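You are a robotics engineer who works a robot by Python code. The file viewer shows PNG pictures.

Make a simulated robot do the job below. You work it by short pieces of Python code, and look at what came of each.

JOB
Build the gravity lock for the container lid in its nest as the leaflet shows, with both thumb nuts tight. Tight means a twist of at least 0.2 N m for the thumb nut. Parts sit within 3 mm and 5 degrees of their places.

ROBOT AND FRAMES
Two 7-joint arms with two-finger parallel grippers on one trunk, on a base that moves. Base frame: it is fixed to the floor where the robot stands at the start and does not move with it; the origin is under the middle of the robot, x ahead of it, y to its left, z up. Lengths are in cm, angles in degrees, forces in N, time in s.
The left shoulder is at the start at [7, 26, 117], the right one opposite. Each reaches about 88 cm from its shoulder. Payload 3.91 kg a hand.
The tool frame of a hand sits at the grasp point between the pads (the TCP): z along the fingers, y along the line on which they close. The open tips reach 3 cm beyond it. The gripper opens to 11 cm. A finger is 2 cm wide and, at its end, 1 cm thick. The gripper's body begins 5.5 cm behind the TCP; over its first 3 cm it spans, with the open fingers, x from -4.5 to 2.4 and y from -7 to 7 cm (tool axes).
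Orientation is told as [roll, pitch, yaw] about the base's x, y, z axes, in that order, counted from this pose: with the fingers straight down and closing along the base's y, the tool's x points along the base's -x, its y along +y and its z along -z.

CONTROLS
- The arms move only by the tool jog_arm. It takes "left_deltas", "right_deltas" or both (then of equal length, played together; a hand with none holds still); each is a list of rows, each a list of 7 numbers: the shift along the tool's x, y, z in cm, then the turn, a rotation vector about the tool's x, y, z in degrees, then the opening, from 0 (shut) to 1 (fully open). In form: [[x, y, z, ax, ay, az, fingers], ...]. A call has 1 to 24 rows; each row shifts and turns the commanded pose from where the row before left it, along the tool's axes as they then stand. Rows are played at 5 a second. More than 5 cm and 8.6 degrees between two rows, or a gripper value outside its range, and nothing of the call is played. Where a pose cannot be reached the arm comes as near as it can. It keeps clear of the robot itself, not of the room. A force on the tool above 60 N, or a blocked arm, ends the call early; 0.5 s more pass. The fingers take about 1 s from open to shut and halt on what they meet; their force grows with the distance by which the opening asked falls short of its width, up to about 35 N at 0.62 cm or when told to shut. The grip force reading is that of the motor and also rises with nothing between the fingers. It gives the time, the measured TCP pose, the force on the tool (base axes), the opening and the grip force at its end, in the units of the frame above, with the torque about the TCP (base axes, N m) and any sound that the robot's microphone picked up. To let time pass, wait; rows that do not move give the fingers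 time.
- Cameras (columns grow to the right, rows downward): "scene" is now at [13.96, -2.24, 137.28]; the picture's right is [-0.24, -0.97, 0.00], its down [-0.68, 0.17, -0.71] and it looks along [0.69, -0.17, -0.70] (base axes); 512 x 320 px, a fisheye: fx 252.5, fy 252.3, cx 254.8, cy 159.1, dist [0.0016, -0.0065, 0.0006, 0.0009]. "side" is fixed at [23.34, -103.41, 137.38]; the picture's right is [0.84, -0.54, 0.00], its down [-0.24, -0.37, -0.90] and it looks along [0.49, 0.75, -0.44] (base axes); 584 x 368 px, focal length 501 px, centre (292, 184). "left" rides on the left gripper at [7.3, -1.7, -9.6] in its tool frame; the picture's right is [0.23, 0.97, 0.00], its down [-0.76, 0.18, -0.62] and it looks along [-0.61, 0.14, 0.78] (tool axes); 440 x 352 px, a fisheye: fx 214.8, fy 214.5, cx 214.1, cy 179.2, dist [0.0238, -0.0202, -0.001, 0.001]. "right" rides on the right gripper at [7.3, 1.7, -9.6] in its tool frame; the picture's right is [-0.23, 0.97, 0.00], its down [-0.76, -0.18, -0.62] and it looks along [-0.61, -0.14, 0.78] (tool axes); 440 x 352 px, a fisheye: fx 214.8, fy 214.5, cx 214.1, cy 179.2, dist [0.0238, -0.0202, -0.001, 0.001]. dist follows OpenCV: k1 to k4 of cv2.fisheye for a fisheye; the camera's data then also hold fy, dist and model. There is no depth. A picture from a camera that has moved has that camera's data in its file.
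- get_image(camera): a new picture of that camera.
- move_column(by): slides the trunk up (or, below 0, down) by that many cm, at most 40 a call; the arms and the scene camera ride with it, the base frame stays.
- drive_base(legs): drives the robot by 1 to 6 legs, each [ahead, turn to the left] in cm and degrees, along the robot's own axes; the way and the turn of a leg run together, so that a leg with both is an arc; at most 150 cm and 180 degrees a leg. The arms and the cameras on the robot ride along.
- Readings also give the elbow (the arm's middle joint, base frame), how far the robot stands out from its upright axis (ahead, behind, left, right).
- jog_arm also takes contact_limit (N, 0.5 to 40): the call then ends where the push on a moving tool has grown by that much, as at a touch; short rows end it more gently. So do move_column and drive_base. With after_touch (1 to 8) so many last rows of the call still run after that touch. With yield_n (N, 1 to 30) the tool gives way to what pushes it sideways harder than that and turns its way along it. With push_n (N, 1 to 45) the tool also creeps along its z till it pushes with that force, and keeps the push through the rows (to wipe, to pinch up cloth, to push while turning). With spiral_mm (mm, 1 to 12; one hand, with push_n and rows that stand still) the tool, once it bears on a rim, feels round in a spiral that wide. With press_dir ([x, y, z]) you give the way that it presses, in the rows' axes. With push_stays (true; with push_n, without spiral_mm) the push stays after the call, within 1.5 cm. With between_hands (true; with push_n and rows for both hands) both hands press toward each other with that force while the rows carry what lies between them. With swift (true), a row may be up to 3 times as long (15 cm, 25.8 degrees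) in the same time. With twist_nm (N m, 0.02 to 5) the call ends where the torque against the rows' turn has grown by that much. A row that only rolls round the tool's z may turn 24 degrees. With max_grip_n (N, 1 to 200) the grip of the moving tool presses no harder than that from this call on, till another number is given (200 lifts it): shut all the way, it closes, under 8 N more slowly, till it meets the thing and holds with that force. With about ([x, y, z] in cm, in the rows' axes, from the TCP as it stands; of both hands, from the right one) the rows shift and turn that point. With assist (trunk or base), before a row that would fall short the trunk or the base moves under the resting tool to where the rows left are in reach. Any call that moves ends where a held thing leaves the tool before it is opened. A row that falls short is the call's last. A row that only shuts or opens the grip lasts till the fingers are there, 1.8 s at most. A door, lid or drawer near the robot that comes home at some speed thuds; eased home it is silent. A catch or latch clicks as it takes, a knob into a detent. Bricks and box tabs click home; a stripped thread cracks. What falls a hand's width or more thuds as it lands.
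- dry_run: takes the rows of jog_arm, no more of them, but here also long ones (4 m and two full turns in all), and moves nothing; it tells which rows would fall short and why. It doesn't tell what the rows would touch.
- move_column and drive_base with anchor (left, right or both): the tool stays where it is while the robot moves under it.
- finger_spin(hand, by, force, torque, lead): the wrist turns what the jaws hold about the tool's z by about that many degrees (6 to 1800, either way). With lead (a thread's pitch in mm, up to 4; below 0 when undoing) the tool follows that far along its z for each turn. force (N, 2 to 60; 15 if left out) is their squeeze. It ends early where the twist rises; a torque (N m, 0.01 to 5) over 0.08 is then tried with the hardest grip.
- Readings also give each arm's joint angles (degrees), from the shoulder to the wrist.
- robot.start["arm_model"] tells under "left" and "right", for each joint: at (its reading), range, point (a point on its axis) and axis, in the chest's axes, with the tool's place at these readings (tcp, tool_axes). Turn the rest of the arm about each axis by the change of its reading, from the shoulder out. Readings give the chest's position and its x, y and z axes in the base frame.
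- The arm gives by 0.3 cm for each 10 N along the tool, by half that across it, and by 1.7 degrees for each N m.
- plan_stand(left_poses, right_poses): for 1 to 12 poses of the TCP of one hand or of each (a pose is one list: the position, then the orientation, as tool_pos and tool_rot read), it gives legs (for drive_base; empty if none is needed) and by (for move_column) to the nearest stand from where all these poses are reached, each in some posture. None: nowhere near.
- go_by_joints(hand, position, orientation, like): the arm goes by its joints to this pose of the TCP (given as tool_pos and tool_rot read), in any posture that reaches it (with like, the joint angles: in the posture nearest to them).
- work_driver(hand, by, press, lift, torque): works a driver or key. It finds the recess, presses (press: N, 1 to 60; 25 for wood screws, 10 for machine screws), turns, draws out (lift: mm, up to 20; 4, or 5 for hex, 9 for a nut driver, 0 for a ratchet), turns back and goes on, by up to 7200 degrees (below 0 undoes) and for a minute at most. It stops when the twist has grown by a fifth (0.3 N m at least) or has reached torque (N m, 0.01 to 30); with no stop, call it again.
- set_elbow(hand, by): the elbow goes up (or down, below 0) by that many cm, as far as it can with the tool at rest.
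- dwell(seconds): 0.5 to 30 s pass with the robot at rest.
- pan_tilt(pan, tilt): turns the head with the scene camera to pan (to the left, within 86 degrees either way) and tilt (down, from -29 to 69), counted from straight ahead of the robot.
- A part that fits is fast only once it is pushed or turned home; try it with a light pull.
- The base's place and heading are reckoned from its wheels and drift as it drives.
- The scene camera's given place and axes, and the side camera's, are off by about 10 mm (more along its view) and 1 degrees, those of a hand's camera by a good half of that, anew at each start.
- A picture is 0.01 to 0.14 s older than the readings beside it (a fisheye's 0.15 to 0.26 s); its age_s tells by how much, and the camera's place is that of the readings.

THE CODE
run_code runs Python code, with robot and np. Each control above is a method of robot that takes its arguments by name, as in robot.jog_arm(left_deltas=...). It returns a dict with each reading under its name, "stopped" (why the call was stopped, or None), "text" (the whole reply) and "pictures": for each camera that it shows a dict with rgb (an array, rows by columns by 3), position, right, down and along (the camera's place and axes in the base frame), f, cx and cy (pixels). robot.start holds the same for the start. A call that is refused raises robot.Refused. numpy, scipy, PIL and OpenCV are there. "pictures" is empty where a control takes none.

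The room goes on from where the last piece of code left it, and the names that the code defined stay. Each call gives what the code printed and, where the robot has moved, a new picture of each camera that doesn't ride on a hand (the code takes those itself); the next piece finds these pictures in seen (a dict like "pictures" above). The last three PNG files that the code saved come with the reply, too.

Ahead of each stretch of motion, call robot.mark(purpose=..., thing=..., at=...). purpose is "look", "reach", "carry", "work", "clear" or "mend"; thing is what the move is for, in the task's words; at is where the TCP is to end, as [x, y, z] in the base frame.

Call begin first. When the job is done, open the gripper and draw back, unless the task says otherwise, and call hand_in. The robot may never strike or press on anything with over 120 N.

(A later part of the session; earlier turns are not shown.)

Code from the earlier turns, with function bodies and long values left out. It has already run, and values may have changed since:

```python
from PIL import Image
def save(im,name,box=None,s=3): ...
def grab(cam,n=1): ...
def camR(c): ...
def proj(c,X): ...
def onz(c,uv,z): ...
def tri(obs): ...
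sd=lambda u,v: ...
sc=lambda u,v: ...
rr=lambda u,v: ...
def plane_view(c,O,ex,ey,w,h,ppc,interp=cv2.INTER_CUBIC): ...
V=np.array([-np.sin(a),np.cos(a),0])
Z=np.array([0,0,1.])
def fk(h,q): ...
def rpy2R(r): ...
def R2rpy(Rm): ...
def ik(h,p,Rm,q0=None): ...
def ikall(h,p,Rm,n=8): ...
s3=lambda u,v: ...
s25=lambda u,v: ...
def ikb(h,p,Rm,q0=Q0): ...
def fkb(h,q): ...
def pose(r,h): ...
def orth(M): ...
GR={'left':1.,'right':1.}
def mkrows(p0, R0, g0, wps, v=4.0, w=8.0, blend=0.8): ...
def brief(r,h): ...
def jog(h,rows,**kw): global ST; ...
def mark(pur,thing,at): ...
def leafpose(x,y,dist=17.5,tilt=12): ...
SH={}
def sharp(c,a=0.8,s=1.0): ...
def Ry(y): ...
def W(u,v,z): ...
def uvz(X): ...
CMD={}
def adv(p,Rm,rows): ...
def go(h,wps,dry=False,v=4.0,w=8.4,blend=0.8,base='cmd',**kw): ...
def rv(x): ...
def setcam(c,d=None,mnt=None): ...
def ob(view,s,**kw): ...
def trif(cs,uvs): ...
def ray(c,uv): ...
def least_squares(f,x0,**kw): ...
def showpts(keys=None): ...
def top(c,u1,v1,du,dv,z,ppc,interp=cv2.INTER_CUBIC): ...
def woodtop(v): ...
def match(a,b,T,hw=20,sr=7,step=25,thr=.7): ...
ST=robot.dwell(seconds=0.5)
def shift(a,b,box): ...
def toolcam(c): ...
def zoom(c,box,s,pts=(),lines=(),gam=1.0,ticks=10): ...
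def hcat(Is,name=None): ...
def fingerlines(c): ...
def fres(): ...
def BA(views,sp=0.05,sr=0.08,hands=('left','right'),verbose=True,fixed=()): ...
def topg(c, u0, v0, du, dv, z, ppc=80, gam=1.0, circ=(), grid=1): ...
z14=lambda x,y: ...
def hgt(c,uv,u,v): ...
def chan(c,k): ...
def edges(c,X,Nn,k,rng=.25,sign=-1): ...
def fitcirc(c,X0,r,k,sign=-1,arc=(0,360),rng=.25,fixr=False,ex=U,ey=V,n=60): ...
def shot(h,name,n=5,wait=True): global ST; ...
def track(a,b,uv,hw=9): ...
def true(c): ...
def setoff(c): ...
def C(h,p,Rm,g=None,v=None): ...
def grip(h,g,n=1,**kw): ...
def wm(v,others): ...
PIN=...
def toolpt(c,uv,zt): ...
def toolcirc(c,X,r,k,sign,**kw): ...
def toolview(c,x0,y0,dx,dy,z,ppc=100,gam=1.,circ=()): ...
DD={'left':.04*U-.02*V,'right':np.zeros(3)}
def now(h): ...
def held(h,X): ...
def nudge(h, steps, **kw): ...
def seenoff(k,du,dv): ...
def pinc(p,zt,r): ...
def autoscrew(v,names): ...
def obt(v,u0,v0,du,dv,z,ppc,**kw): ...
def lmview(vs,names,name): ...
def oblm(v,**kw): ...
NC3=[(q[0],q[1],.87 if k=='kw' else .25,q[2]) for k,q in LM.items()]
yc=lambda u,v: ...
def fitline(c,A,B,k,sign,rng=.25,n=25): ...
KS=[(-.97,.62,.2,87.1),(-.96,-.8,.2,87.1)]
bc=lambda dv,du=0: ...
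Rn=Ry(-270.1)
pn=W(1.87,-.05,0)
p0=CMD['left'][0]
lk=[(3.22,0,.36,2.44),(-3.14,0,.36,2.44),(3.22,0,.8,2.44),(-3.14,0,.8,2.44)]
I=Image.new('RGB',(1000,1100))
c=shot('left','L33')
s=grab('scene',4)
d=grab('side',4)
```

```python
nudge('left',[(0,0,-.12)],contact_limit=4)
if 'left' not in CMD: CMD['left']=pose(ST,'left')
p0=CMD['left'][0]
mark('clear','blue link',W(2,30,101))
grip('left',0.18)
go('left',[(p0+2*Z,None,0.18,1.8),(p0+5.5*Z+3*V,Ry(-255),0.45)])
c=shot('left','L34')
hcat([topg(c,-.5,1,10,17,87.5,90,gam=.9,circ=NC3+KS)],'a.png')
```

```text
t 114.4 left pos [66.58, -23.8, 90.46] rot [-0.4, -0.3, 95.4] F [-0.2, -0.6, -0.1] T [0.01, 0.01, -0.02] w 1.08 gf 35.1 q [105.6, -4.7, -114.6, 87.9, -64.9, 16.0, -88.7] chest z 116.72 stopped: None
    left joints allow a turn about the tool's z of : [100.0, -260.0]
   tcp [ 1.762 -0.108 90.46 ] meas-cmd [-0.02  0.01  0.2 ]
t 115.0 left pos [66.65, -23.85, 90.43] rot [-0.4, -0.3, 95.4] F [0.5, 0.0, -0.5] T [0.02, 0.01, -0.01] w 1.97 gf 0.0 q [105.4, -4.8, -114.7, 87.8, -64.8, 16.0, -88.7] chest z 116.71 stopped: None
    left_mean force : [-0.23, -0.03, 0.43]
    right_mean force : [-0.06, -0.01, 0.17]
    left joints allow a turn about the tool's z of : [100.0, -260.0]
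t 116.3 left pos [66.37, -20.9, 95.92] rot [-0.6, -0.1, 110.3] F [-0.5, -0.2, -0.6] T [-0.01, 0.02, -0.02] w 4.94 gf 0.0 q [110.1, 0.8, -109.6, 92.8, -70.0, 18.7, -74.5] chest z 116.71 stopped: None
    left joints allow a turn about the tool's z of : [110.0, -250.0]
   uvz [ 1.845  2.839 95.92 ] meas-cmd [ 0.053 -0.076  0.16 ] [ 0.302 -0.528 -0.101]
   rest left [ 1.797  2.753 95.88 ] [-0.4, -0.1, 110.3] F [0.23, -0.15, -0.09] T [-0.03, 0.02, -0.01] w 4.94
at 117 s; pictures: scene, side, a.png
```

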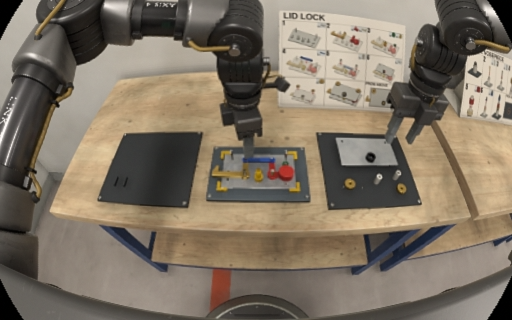

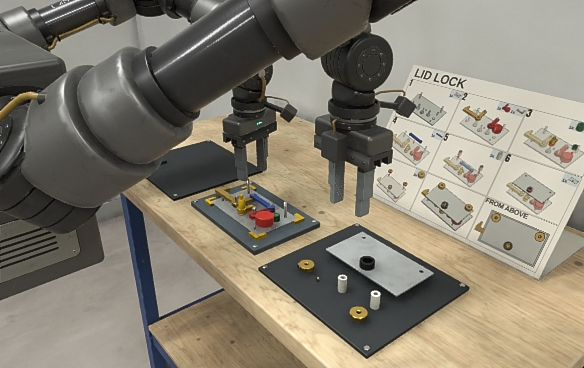

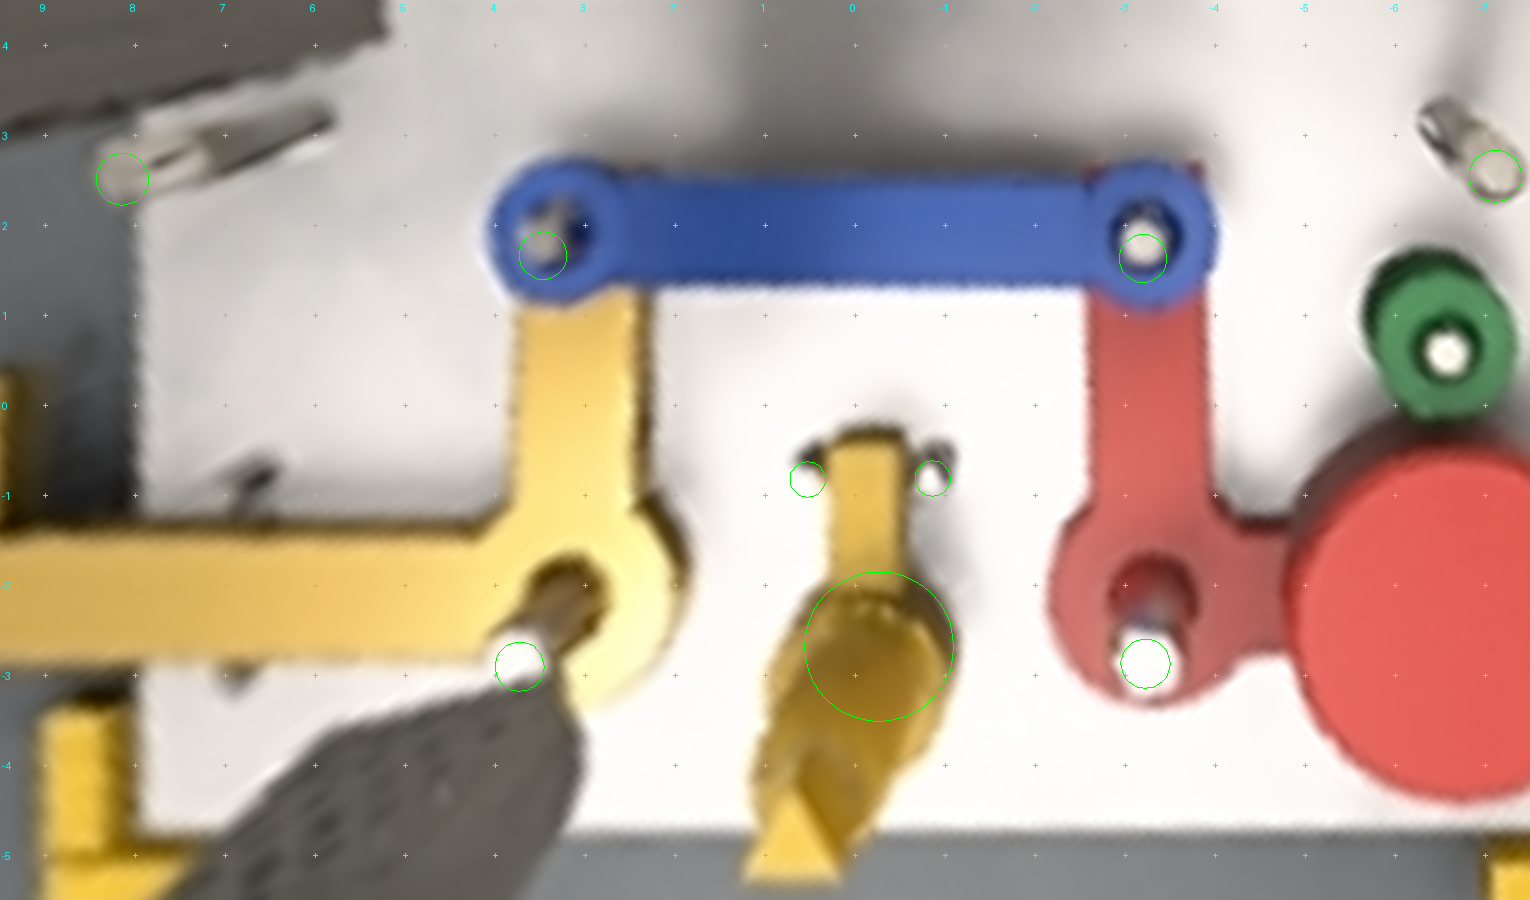

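```python
go('left',[(W(2,30,101),Ry(-195),0.6)])
mark('reach','spacer',W(-3.27,-29.66,89.8))
p,Rm=pose(ST,'right');CMD['right']=(np.array([64.99,-53.59,103.9]),Rm)
RR=Ry(180)
go('right',[(W(-3.27,-29.66,92.7),RR,0.26)],v=3)
c=shot('right','R5');DD['right']=np.zeros(3)
save(c,'a.png',None,3)
hcat([topg(c,-3,-29,9,19,88.27,80,gam=.9,circ=[(-3.27,-29.66,.7),(-3.27,-29.66,.7,85.63),(-2.09,-35.67,.7),(-2.09,-35.67,.7,85.63),(-4.29,-21.93,1.35,87),(-5.98,-36.04,1.35,87)])],'b.png')
```

```text
t 119.1 left pos [64.12, 6.21, 101.61] rot [-0.2, 0.3, 170.4] F [0.6, 0.0, -1.6] T [-0.04, 0.01, -0.03] w 6.54 gf 0.0 q [124.1, 35.4, -122.8, 106.9, -70.9, 22.4, -39.0] chest z 116.74 stopped: None
    left joints allow a turn about the tool's z of : [130.0, -210.0]
   uvz [  2.157  30.04  101.61 ] meas-cmd [0.152 0.055 0.61 ] [ 0.147 -0.329  0.001]
t 120.8 right pos [64.28, -53.89, 92.41] rot [0.1, -0.2, -174.5] F [0.4, -1.2, -0.7] T [0.03, 0.04, -0.04] w 2.78 gf 0.0 q [116.2, 42.7, -125.6, 122.6, -65.9, 7.2, -13.3] chest z 116.81 stopped: None
    right joints allow a turn about the tool's z of : [180.0, -160.0]
   uvz [ -3.34  -29.808  92.41 ] meas-cmd [-0.056 -0.154 -0.29 ] [-0.119  0.19   0.1  ]
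   rest right [ -3.331 -29.819  92.42 ] [0.1, -0.2, -174.5] F [0.18, 0.25, -0.18] T [-0.02, 0.01, -0.01] w 2.78
at 121 s; pictures: scene, side, a.png, b.png
```

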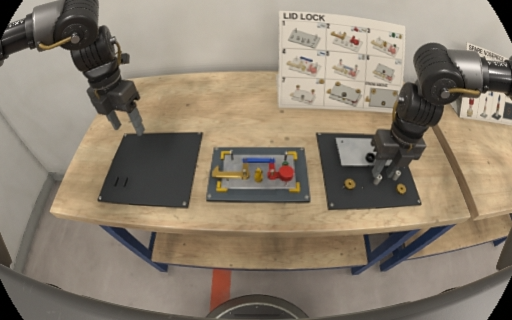

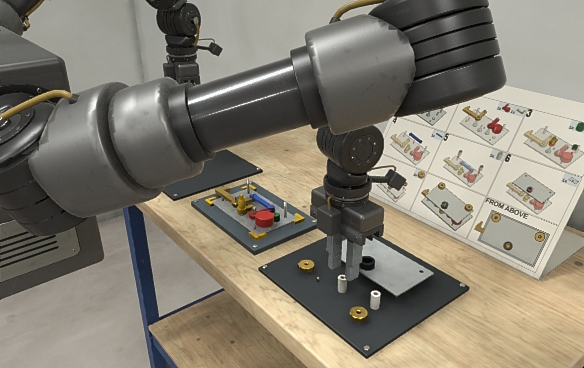

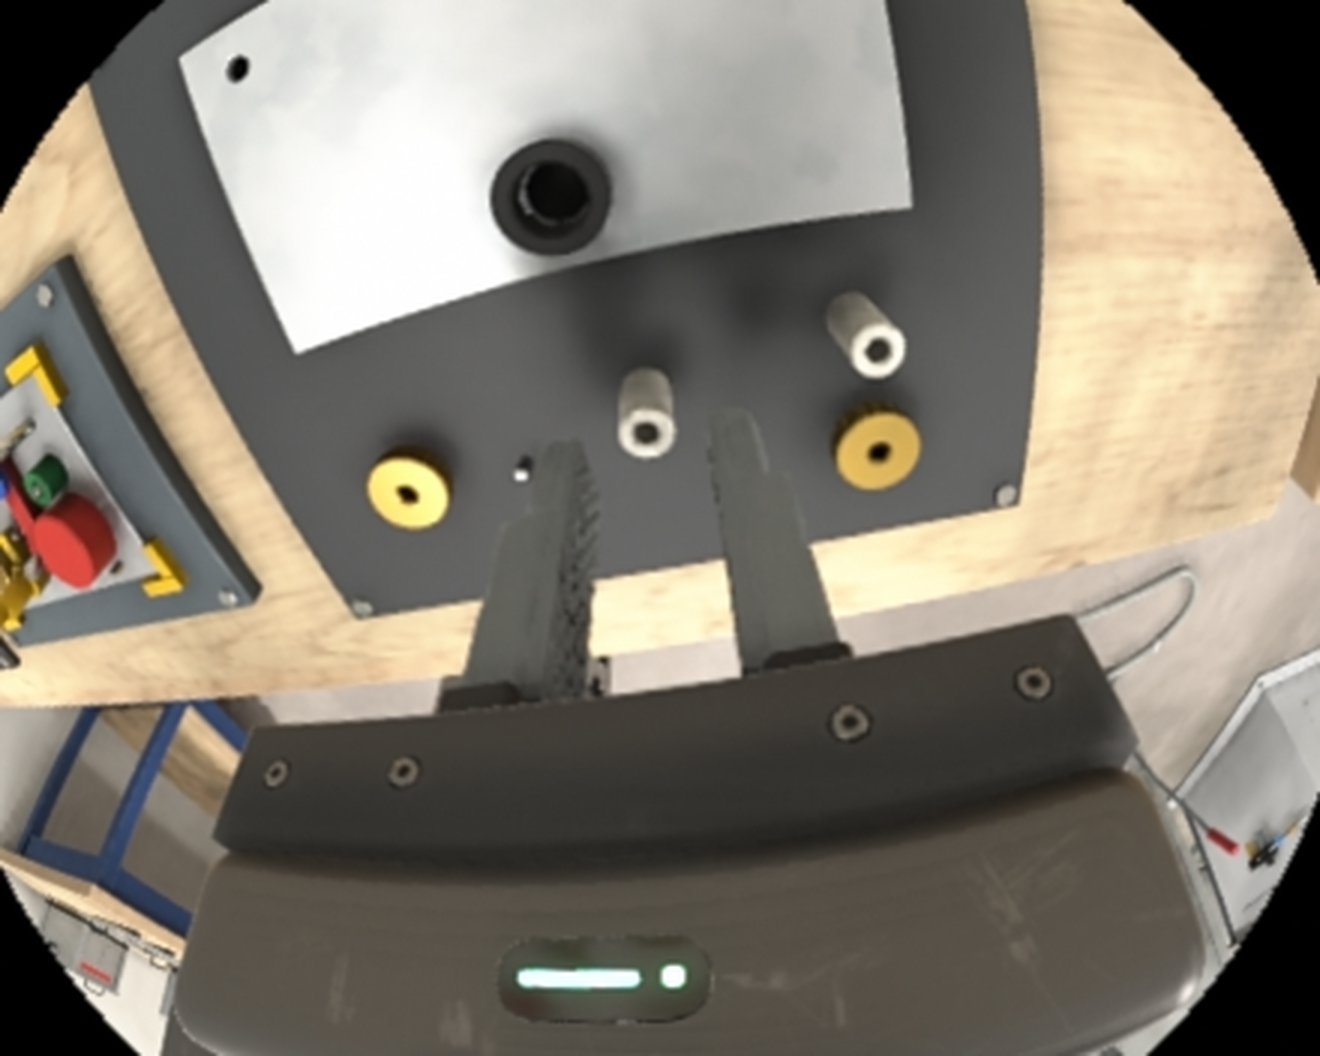

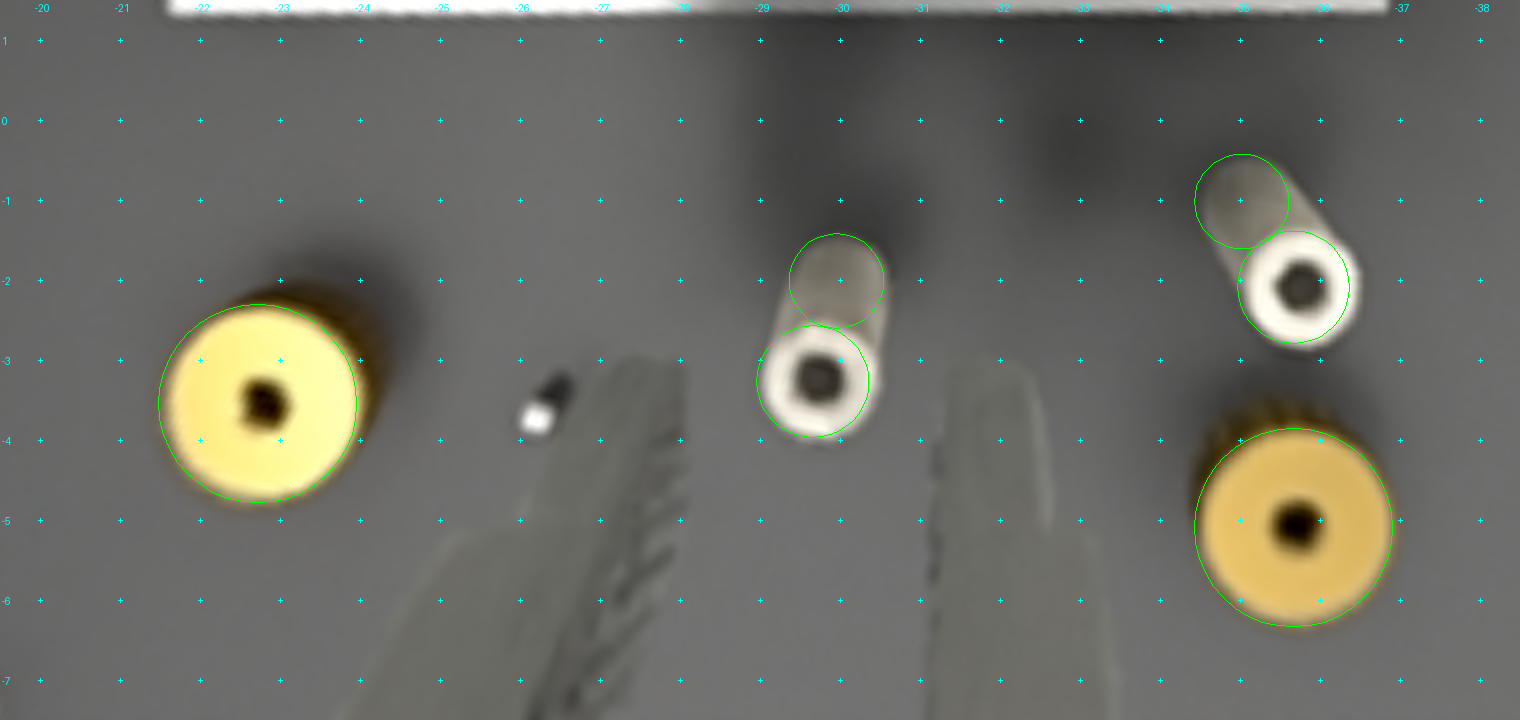

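```python
GR['right']=.23
nudge('right',[(.06,.07,-.8),(0,0,-1.1),(0,0,-.65)])
c=shot('right','R6');p,Rm=true(c)
def spac(c,q):
    p,Rm=true(c)
    X,r,e=fitcirc(c,W(q[0],q[1],88.27),.33,'lum',1);print('hole',uvz(X),r,e,Rm.T@(X-p));g=uvz(X)
    X2,r,e=fitcirc(c,W(g[0],g[1],85.63),.72,'lum',-1,(-80,60),fixr=True);print('foot',uvz(X2),r,e,Rm.T@(X2-p))
    return g
g=spac(c,(-3.26,-29.74))
if abs(g[1]-uvz(p)[1])<.16:
    grip('right',0)
    c=shot('right','R7');g=spac(c,g)
hcat([topg(c,g[0]+.5,g[1],6,6,88.27,130,gam=.9,circ=[(g[0],g[1],.72),(g[0],g[1],.33),(g[0],g[1],.72,85.63)])],'b.png')
```

```text
t 122.3 right pos [64.32, -53.7, 90.04] rot [0.1, -0.2, -174.5] F [-0.3, -0.2, 0.1] T [0.0, -0.02, -0.01] w 2.51 gf 0.0 q [112.6, 42.2, -126.0, 121.6, -64.5, 4.0, -13.8] chest z 116.81 stopped: None
    right joints allow a turn about the tool's z of : [180.0, -160.0]
   tcp [ -3.282 -29.623  90.04 ] meas-cmd [-0.069 -0.039 -0.11 ]
   rest right [ -3.282 -29.623  90.05 ] [0.1, -0.2, -174.5] F [-0.12, -0.33, -0.43] T [-0.01, 0.04, -0.01] w 2.51
hole [ -3.365 -29.676  88.27 ] 0.4015313482382618 0.030387874907348393 [-0.076  0.05   1.78 ]
foot [ -3.434 -29.663  85.63 ] 0.72 0.009173463687555922 [-0.136  0.032  4.421]
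t 123.6 right pos [64.34, -53.69, 90.04] rot [0.1, -0.2, -174.5] F [0.1, -0.1, 0.4] T [0.01, 0.0, -0.01] w 1.2 gf 35.0 q [112.6, 42.2, -126.0, 121.6, -64.5, 4.0, -13.8] chest z 116.81 stopped: None
    left_mean force : [-0.11, -0.13, 0.22]
    right_mean force : [-0.18, 0.24, 0.22]
    right joints allow a turn about the tool's z of : [180.0, -160.0]
   rest right [ -3.271 -29.614  90.04 ] [0.1, -0.2, -174.5] F [-0.06, -0.17, 0.13] T [0.0, -0.02, -0.01] w 1.2
hole [ -3.351 -29.6    88.27 ] 0.37951371121591265 0.04010171332091493 [-0.073 -0.017  1.77 ]
foot [ -3.422 -29.615  85.63 ] 0.72 0.037835568102126106 [-0.135 -0.006  4.41 ]
at 124 s; pictures: scene, side, b.png
```

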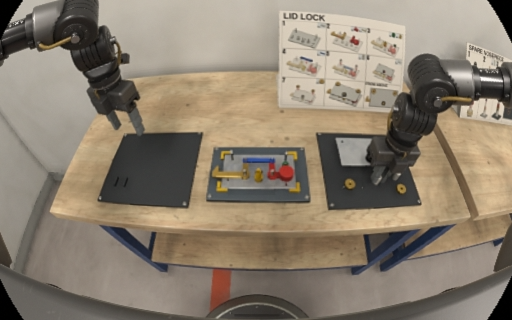

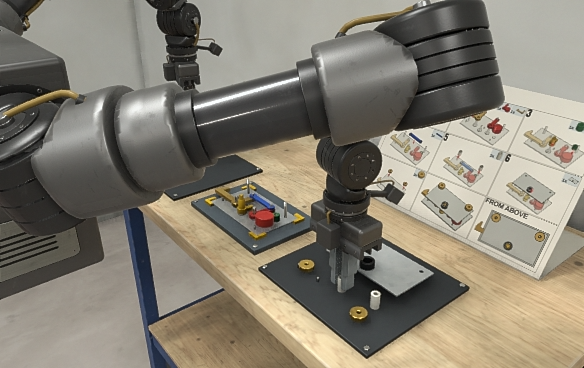

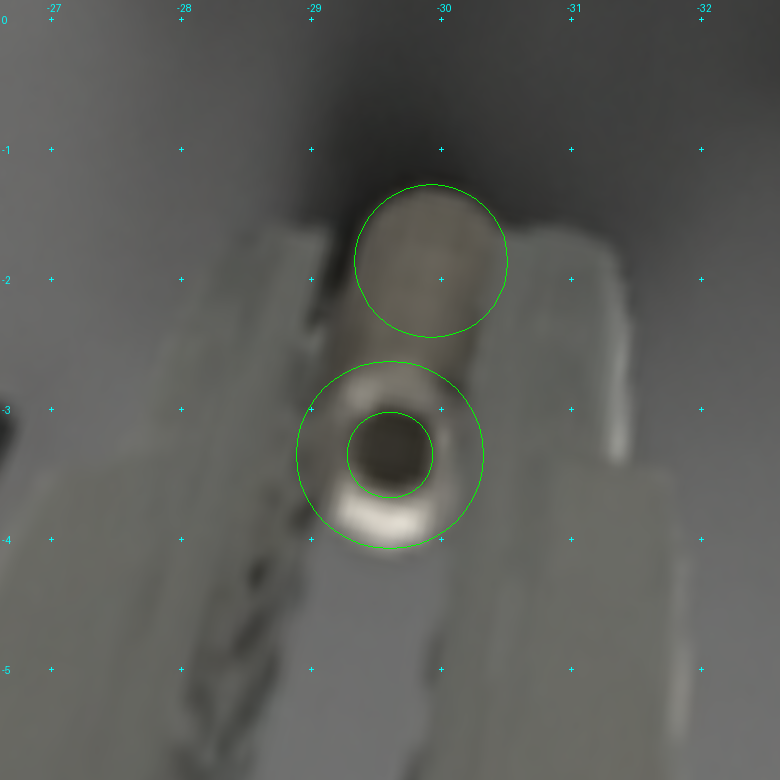

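```python
HOLE=np.array([-.08,-.01,4.41])
pn=W(*PIN['studL'],0)-RR@HOLE*[1,1,0]
mark('carry','spacer',pn+90.9*Z)
p0=CMD['right'][0]
wps=[(p0+4*Z,None,0,2.5),(W(-2,-24,97),RR,0),(pn+97*Z,RR,0),(pn+95.1*Z,RR,0,1.5)]
go('right',wps,dry=True)
go('right',wps)
c=shot('right','R8');print(uvz(pn),held('right',HOLE))
save(c,'a.png',None,2.5)
hcat([topg(c,0,4,10,13,86.6,110,gam=.9,circ=NC3+[(*PIN['studL'],.29,86.45)])],'b.png')
hcat(autoscrew('R8',['nBL','nBR','nFR','LtBR']),'c.png')
```

```text
14 every row is in reach
t 127.4 right pos [67.21, -17.03, 94.92] rot [0.0, 0.1, -174.6] F [-0.5, 0.2, -0.2] T [-0.02, 0.02, -0.01] w 1.2 gf 35.0 q [110.5, -11.3, -114.9, 78.3, -65.2, 25.3, 2.0] chest z 116.84 stopped: None
    right joints allow a turn about the tool's z of : [170.0, -150.0]
   uvz [ 3.046  6.613 94.92 ] meas-cmd [ 0.036  0.056 -0.18 ] [ 0.009 -0.1   -0.   ]
   rest right [ 3.045  6.603 94.92 ] [-0.1, 0.0, -174.6] F [-0.25, 0.21, 0.29] T [0.0, -0.03, 0.0] w 1.2
[3.005 6.56  0.   ] [ 2.965  6.62  90.51 ]
R8 nBL [0.036 0.125] 0.34 0.017
R8 nBR [-0.038  0.041] 0.37 0.015
R8 nFR [-0.05   0.071] 0.31 0.019
R8 LtBR [0.146 0.137] 0.36 0.022
at 128 s; pictures: scene, side, a.png, b.png, c.png
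```

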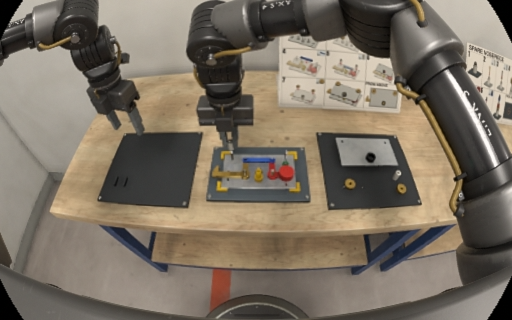

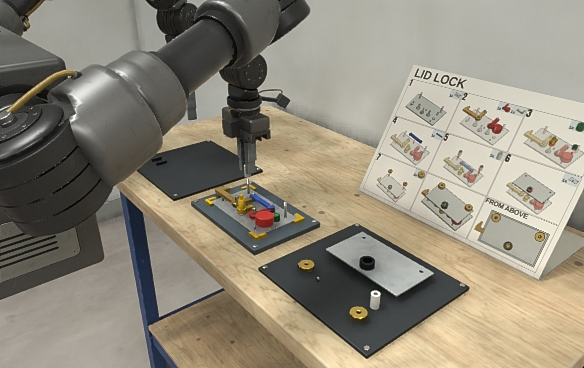

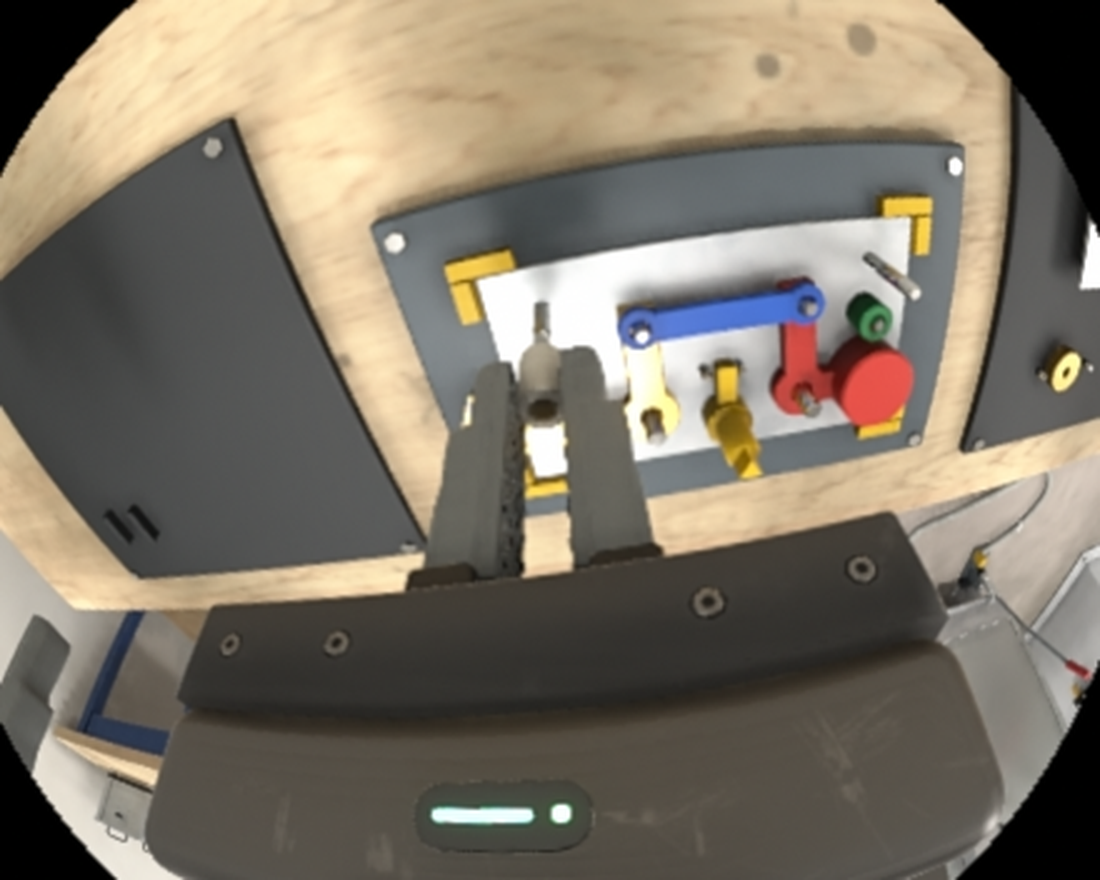

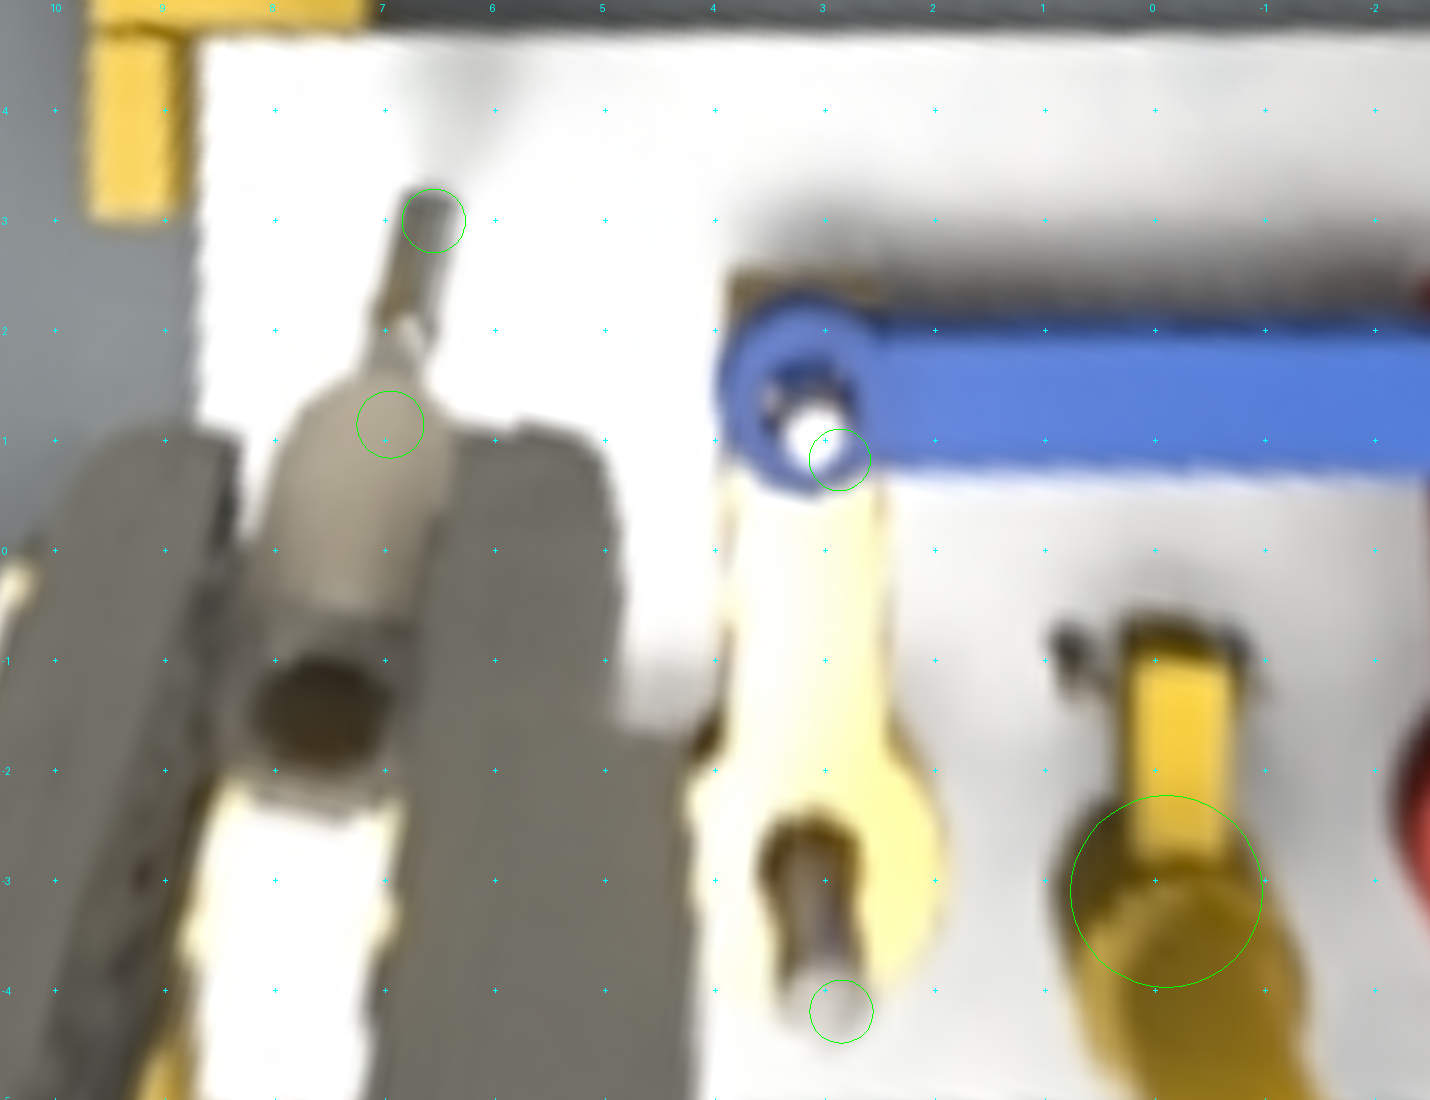

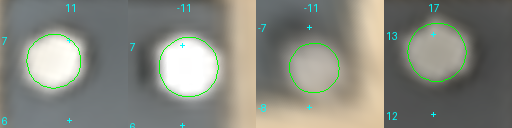

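```python
seenoff('R8',.05,.11)
nudge('right',[(.0,.05,-.3)]+[(0,0,-.2)]*4+[(0,0,-.4)]*6+[(0,0,-.15)]*4,contact_limit=5)
c=shot('right','R9');print(held('right',HOLE))
hcat([topg(c,1,5,8,10,86.6,120,gam=.9,circ=NC3+[(*PIN['studL'],.7,86.45)])],'b.png')
```

```text
t 130.1 right pos [67.21, -16.98, 93.17] rot [0.0, 0.0, -174.5] F [-1.8, -1.8, -1.3] T [-0.03, 0.08, 0.02] w 1.2 gf 35.2 q [108.6, -11.7, -115.7, 77.6, -64.6, 24.1, 1.8] chest z 116.83 stopped: stopped in row 8 (right hand): the force on the tool changed by as much as was asked; the commanded pose now lies on the row's line, as far along as the tool got
    right joints allow a turn about the tool's z of : [180.0, -150.0]
    stopped in row 8 (right hand) : the force on the tool changed by as much as was asked; the commanded pose now lies on the row's line, as far along as the tool got
   tcp [ 3.001  6.552 93.17 ] meas-cmd [0.04  0.057 2.17 ]
   rest right [ 3.051  6.662 93.18 ] [0.0, -0.1, -174.5] F [-2.67, -1.12, -0.53] T [-0.02, 0.12, -0.01] w 1.2
[ 2.913  6.562 88.77 ]
at 131 s; pictures: scene, side, b.png
```

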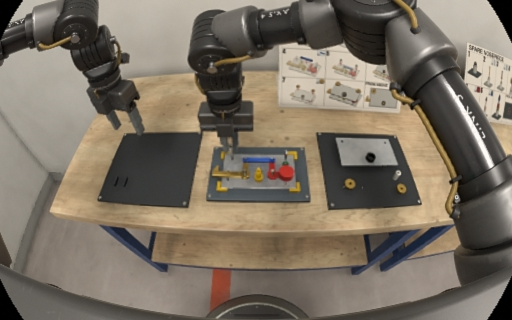

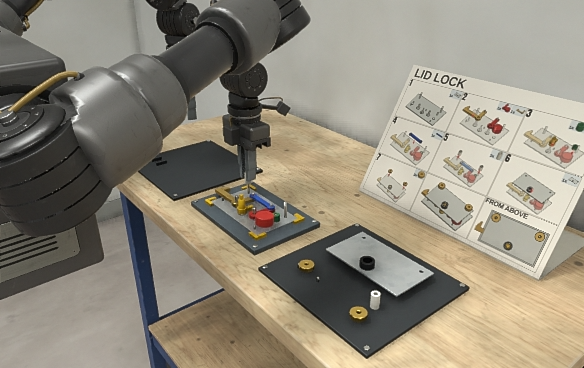

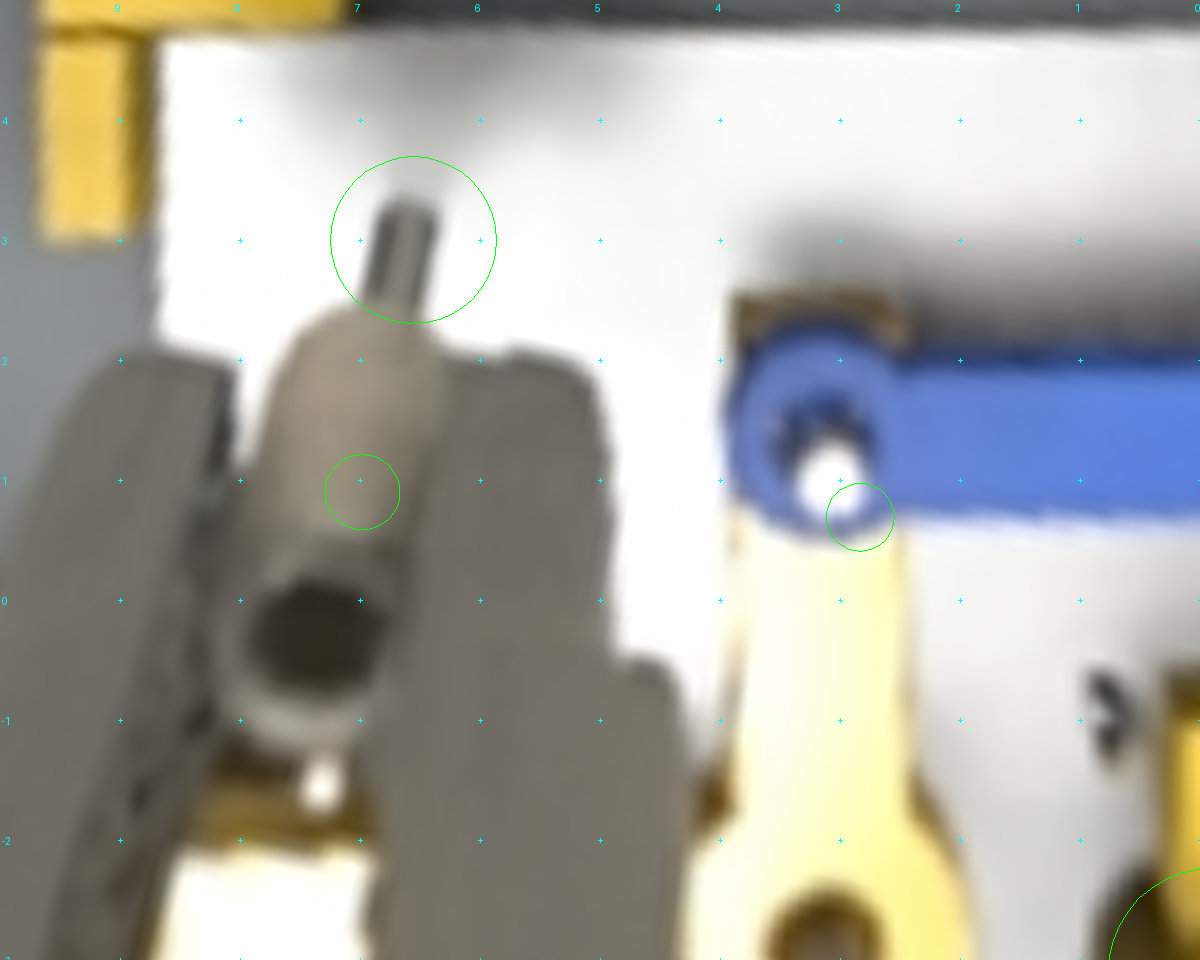

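```python
nudge('right',[(-.08,-.04,-.3)]+[(0,0,-.4)]*4+[(0,0,-.14)]*3,contact_limit=9)
c=shot('right','R10');print(held('right',HOLE))
hcat([topg(c,1,5,8,10,86.6,120,gam=.9,circ=NC3+[(*PIN['studL'],.7,86.45)])],'b.png')
```

```text
t 132.7 right pos [67.14, -16.95, 91.13] rot [0.0, 0.1, -174.5] F [-0.8, -1.0, 0.6] T [-0.04, 0.05, 0.02] w 1.2 gf 35.3 q [106.3, -11.9, -116.7, 77.4, -63.6, 21.9, 2.0] chest z 116.83 stopped: None
    right joints allow a turn about the tool's z of : [180.0, -140.0]
   tcp [ 2.934  6.589 91.13 ] meas-cmd [0.006 0.077 0.27 ]
   rest right [ 2.984  6.699 91.12 ] [0.0, 0.1, -174.5] F [0.08, -0.75, 0.21] T [-0.04, 0.01, -0.01] w 1.2
[ 2.861  6.599 86.71 ]
at 133 s; pictures: scene, side, b.png
```

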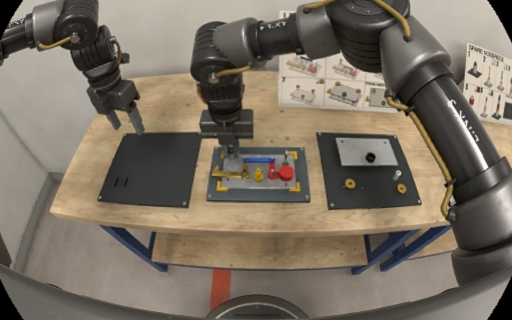

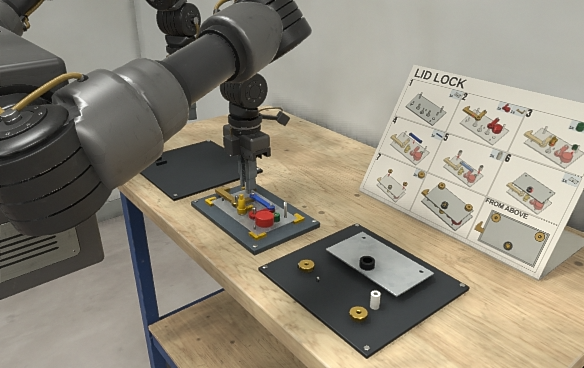

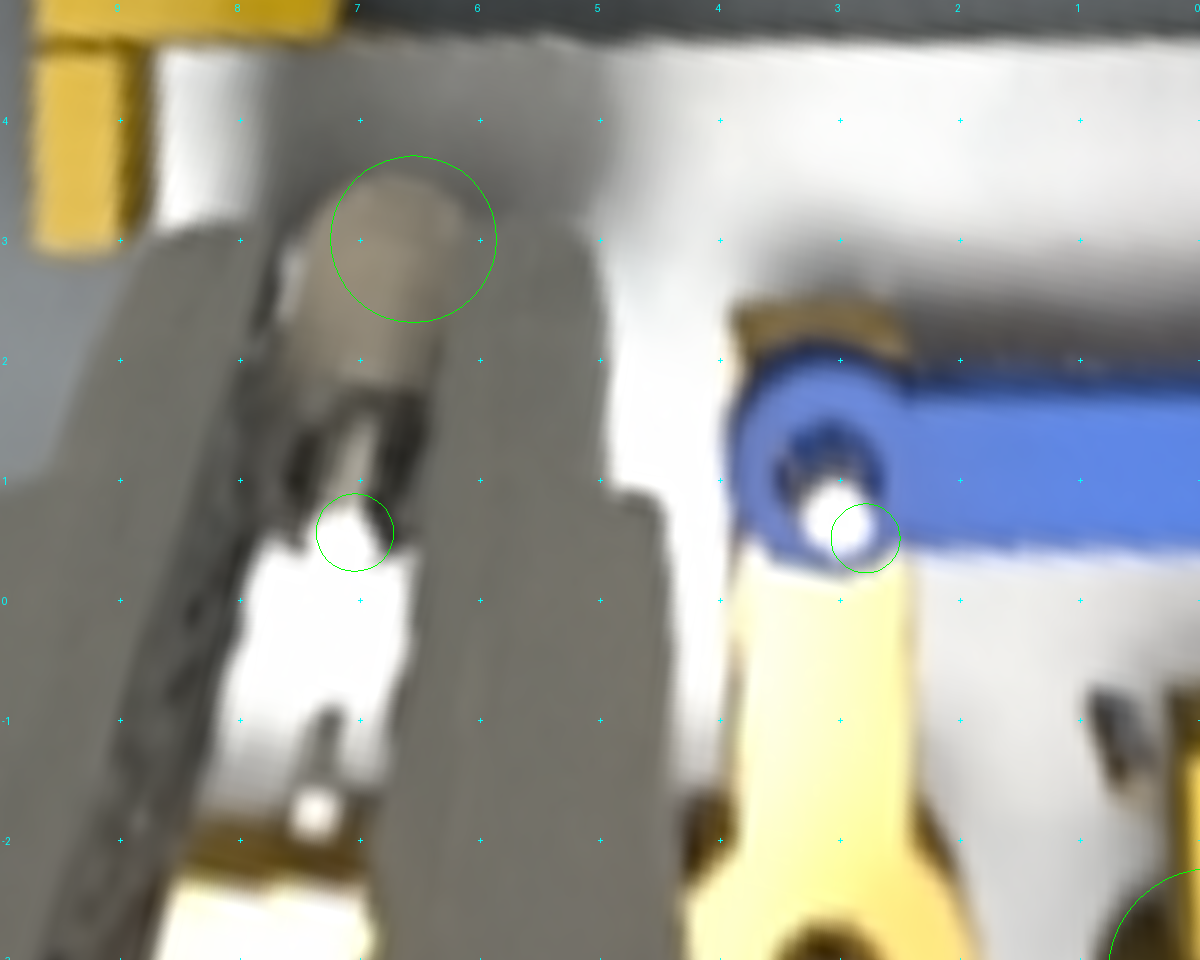

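```python
nudge('right',[(0,0,-.15)]*2,contact_limit=5)
if 'right' not in CMD: CMD['right']=pose(ST,'right')
p0=CMD['right'][0]
mark('clear','spacer',p0+4*Z)
grip('right',0.21)
mark('reach','second spacer',W(-2.1,-35.72,90))
go('right',[(p0+4.2*Z,None,0.22,2.2),(W(2,2,96),RR,.25),(W(-2.1,-35.72,95.5),RR,.25),(W(-2.1,-35.72,92.6),RR,0.25,2)])
c=shot('right','R11');DD['right']=np.zeros(3);g=spac(c,(-2.1,-35.72))
hcat([topg(c,g[0]+.5,g[1],6,6,88.27,100,gam=.9,circ=[(g[0],g[1],.72),(g[0],g[1],.33),(g[0],g[1],.72,85.63)])],'b.png')
```

```text
t 134.0 right pos [67.16, -16.97, 90.82] rot [0.0, 0.1, -174.5] F [-1.1, -1.0, 0.9] T [-0.03, 0.03, 0.01] w 1.2 gf 35.1 q [106.0, -12.0, -116.8, 77.3, -63.5, 21.7, 1.9] chest z 116.84 stopped: None
    right joints allow a turn about the tool's z of : [180.0, -140.0]
   tcp [ 2.952  6.567 90.82 ] meas-cmd [0.026 0.057 0.26 ]
t 134.5 right pos [67.18, -16.94, 90.79] rot [0.0, 0.0, -174.5] F [-0.3, -0.2, 0.2] T [0.0, 0.02, 0.02] w 2.27 gf 0.2 q [105.9, -12.1, -116.9, 77.1, -63.6, 21.8, 1.8] chest z 116.83 stopped: None
    left_mean force : [0.4, 0.04, -0.35]
    right_mean force : [-0.4, -0.34, 0.25]
    right joints allow a turn about the tool's z of : [180.0, -140.0]
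t 138.2 right pos [65.94, -59.7, 92.78] rot [0.0, 0.1, -174.5] F [-0.1, -1.1, 0.5] T [0.03, 0.03, 0.0] w 2.74 gf 0.0 q [118.3, 50.3, -127.8, 117.8, -68.4, 8.6, -25.5] chest z 116.81 stopped: None
    right joints allow a turn about the tool's z of : [190.0, -150.0]
   uvz [ -2.234 -35.748  92.78 ] meas-cmd [-0.131 -0.041  0.18 ] [ 0.009 -0.1    0.1  ]
   rest right [ -2.277 -35.885  92.78 ] [0.0, 0.1, -174.5] F [0.22, -0.04, -0.23] T [0.0, -0.01, 0.0] w 2.74
hole [ -2.176 -35.854  88.27 ] 0.37405629476593183 0.015606745878251185 [ 0.094 -0.03   4.51 ]
foot [ -2.245 -35.8    85.63 ] 0.72 0.009333309261570279 [ 0.02  -0.085  7.15 ]
at 139 s; pictures: scene, side, b.png
```

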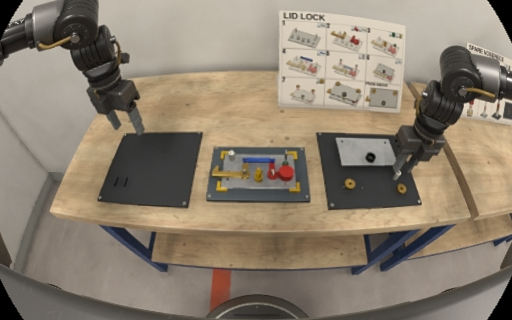

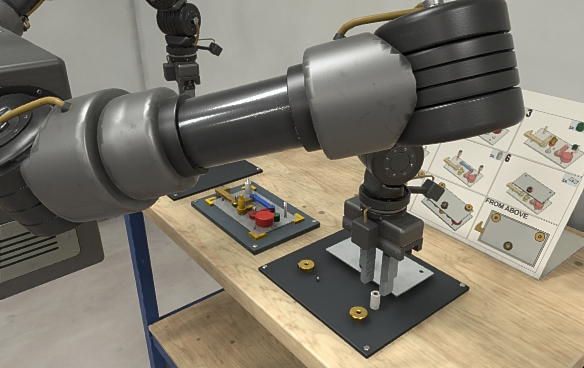

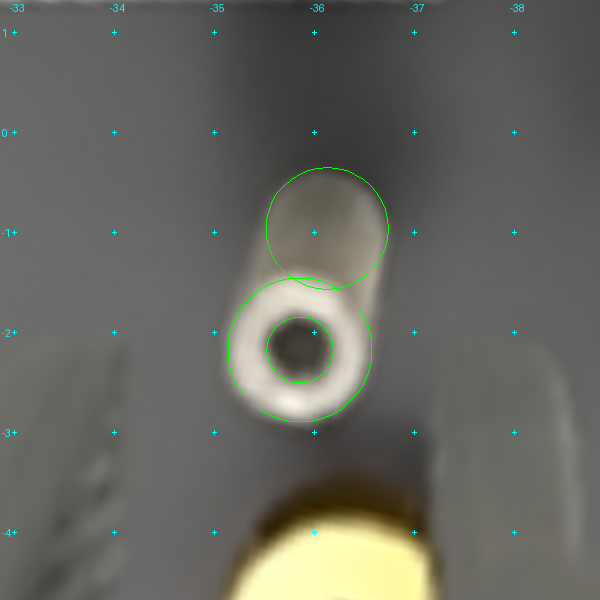

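```python
GR['right']=.23
nudge('right',[(.06,.04,-.9),(0,0,-1.15),(0,0,-.7)])
c=shot('right','R12');p,Rm=true(c);g=spac(c,g)
assert abs(g[1]-uvz(p)[1])<.2
grip('right',0)
zg=ST['right_tool_pos'][2];print(zg)
HOLE=np.array([g[0]-uvz(p)[0],0,zg-85.63])
pn=W(*PIN['studR'],0)-RR@HOLE*[1,1,0]
mark('carry','second spacer',pn+90.85*Z)
p0=CMD['right'][0]
go('right',[(p0+4*Z,None,0,2.5),(W(-1.5,-31,96.8),RR,0),(pn+96.8*Z,RR,0),(pn+95.1*Z,RR,0,1.5)])
c=shot('right','R13')
X,r,e=toolcirc(c,[HOLE[0],0,zg-88.27],.36,'lum',1);print(X,r,e,HOLE,toolcirc(SH['R8'],[-.08,0,1.77],.36,'lum',1))
print(uvz(pn),held('right',HOLE))
save(c,'a.png',None,2.5)
hcat([topg(c,1,-6,8,10,86.6,120,gam=.9,circ=NC3+[(*PIN['studR'],.29,86.45),(*PIN['green'],.25,88.05)])],'b.png')
autoscrew('R13',['nBL','nBR','RtBL'])
```

```text
t 139.7 right pos [65.94, -59.73, 90.13] rot [0.0, 0.1, -174.5] F [-0.1, 0.0, 0.3] T [0.01, -0.04, 0.0] w 2.74 gf 0.0 q [114.4, 50.3, -128.2, 117.0, -66.3, 5.3, -26.1] chest z 116.81 stopped: None
    right joints allow a turn about the tool's z of : [200.0, -140.0]
   tcp [ -2.237 -35.778  90.13 ] meas-cmd [-0.187 -0.116  0.28 ]
   rest right [ -2.246 -35.767  90.15 ] [0.0, 0.1, -174.5] F [-0.09, 0.38, -0.22] T [0.0, 0.06, -0.03] w 2.74
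hole [ -2.113 -35.684  88.27 ] 0.3655355791364497 0.01964831995338561 [ 0.13  -0.083  1.88 ]
foot [ -2.217 -35.677  85.63 ] 0.72 0.011261423706725998 [ 0.021 -0.09   4.52 ]
t 141.0 right pos [65.97, -59.77, 90.16] rot [0.0, 0.1, -174.5] F [-0.4, -0.3, -0.2] T [0.02, 0.03, -0.01] w 1.3 gf 34.8 q [114.5, 50.3, -128.1, 117.0, -66.4, 5.4, -26.1] chest z 116.81 stopped: None
    left_mean force : [-0.11, 0.17, -0.44]
    right_mean force : [0.06, -0.19, -0.27]
    right joints allow a turn about the tool's z of : [200.0, -140.0]
90.16
t 143.9 right pos [68.39, -30.3, 95.38] rot [0.0, 0.1, -174.5] F [0.1, 0.0, -0.1] T [0.0, -0.04, -0.02] w 1.3 gf 35.0 q [111.3, 8.7, -114.0, 98.3, -66.7, 17.9, 0.1] chest z 116.96 stopped: None
    right joints allow a turn about the tool's z of : [170.0, -180.0]
   uvz [ 2.972 -6.709 95.38 ] meas-cmd [ 0.153 -0.025  0.28 ] [ 0.009 -0.1    0.1  ]
   rest right [ 2.921 -6.715 95.34 ] [0.0, 0.1, -174.5] F [-0.03, 0.22, -0.01] T [0.01, -0.02, -0.03] w 1.3
[0.193 0.016 1.89 ] 0.3620348902897158 0.014394054128161317 [0.133 0.    4.53 ] (array([-0.204,  0.017,  1.77 ]), np.float64(0.492199841943751), np.float64(0.060379846123916725))
[ 2.822 -6.67   0.   ] [ 3.062 -6.714 90.81 ]
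R13 nBL [0.095 0.027] 0.34 0.052
R13 nBR [ 0.087 -0.061] 0.39 0.035
R13 RtBL [ 0.115 -0.129] 0.4 0.052
at 144 s; pictures: scene, side, a.png, b.png
```

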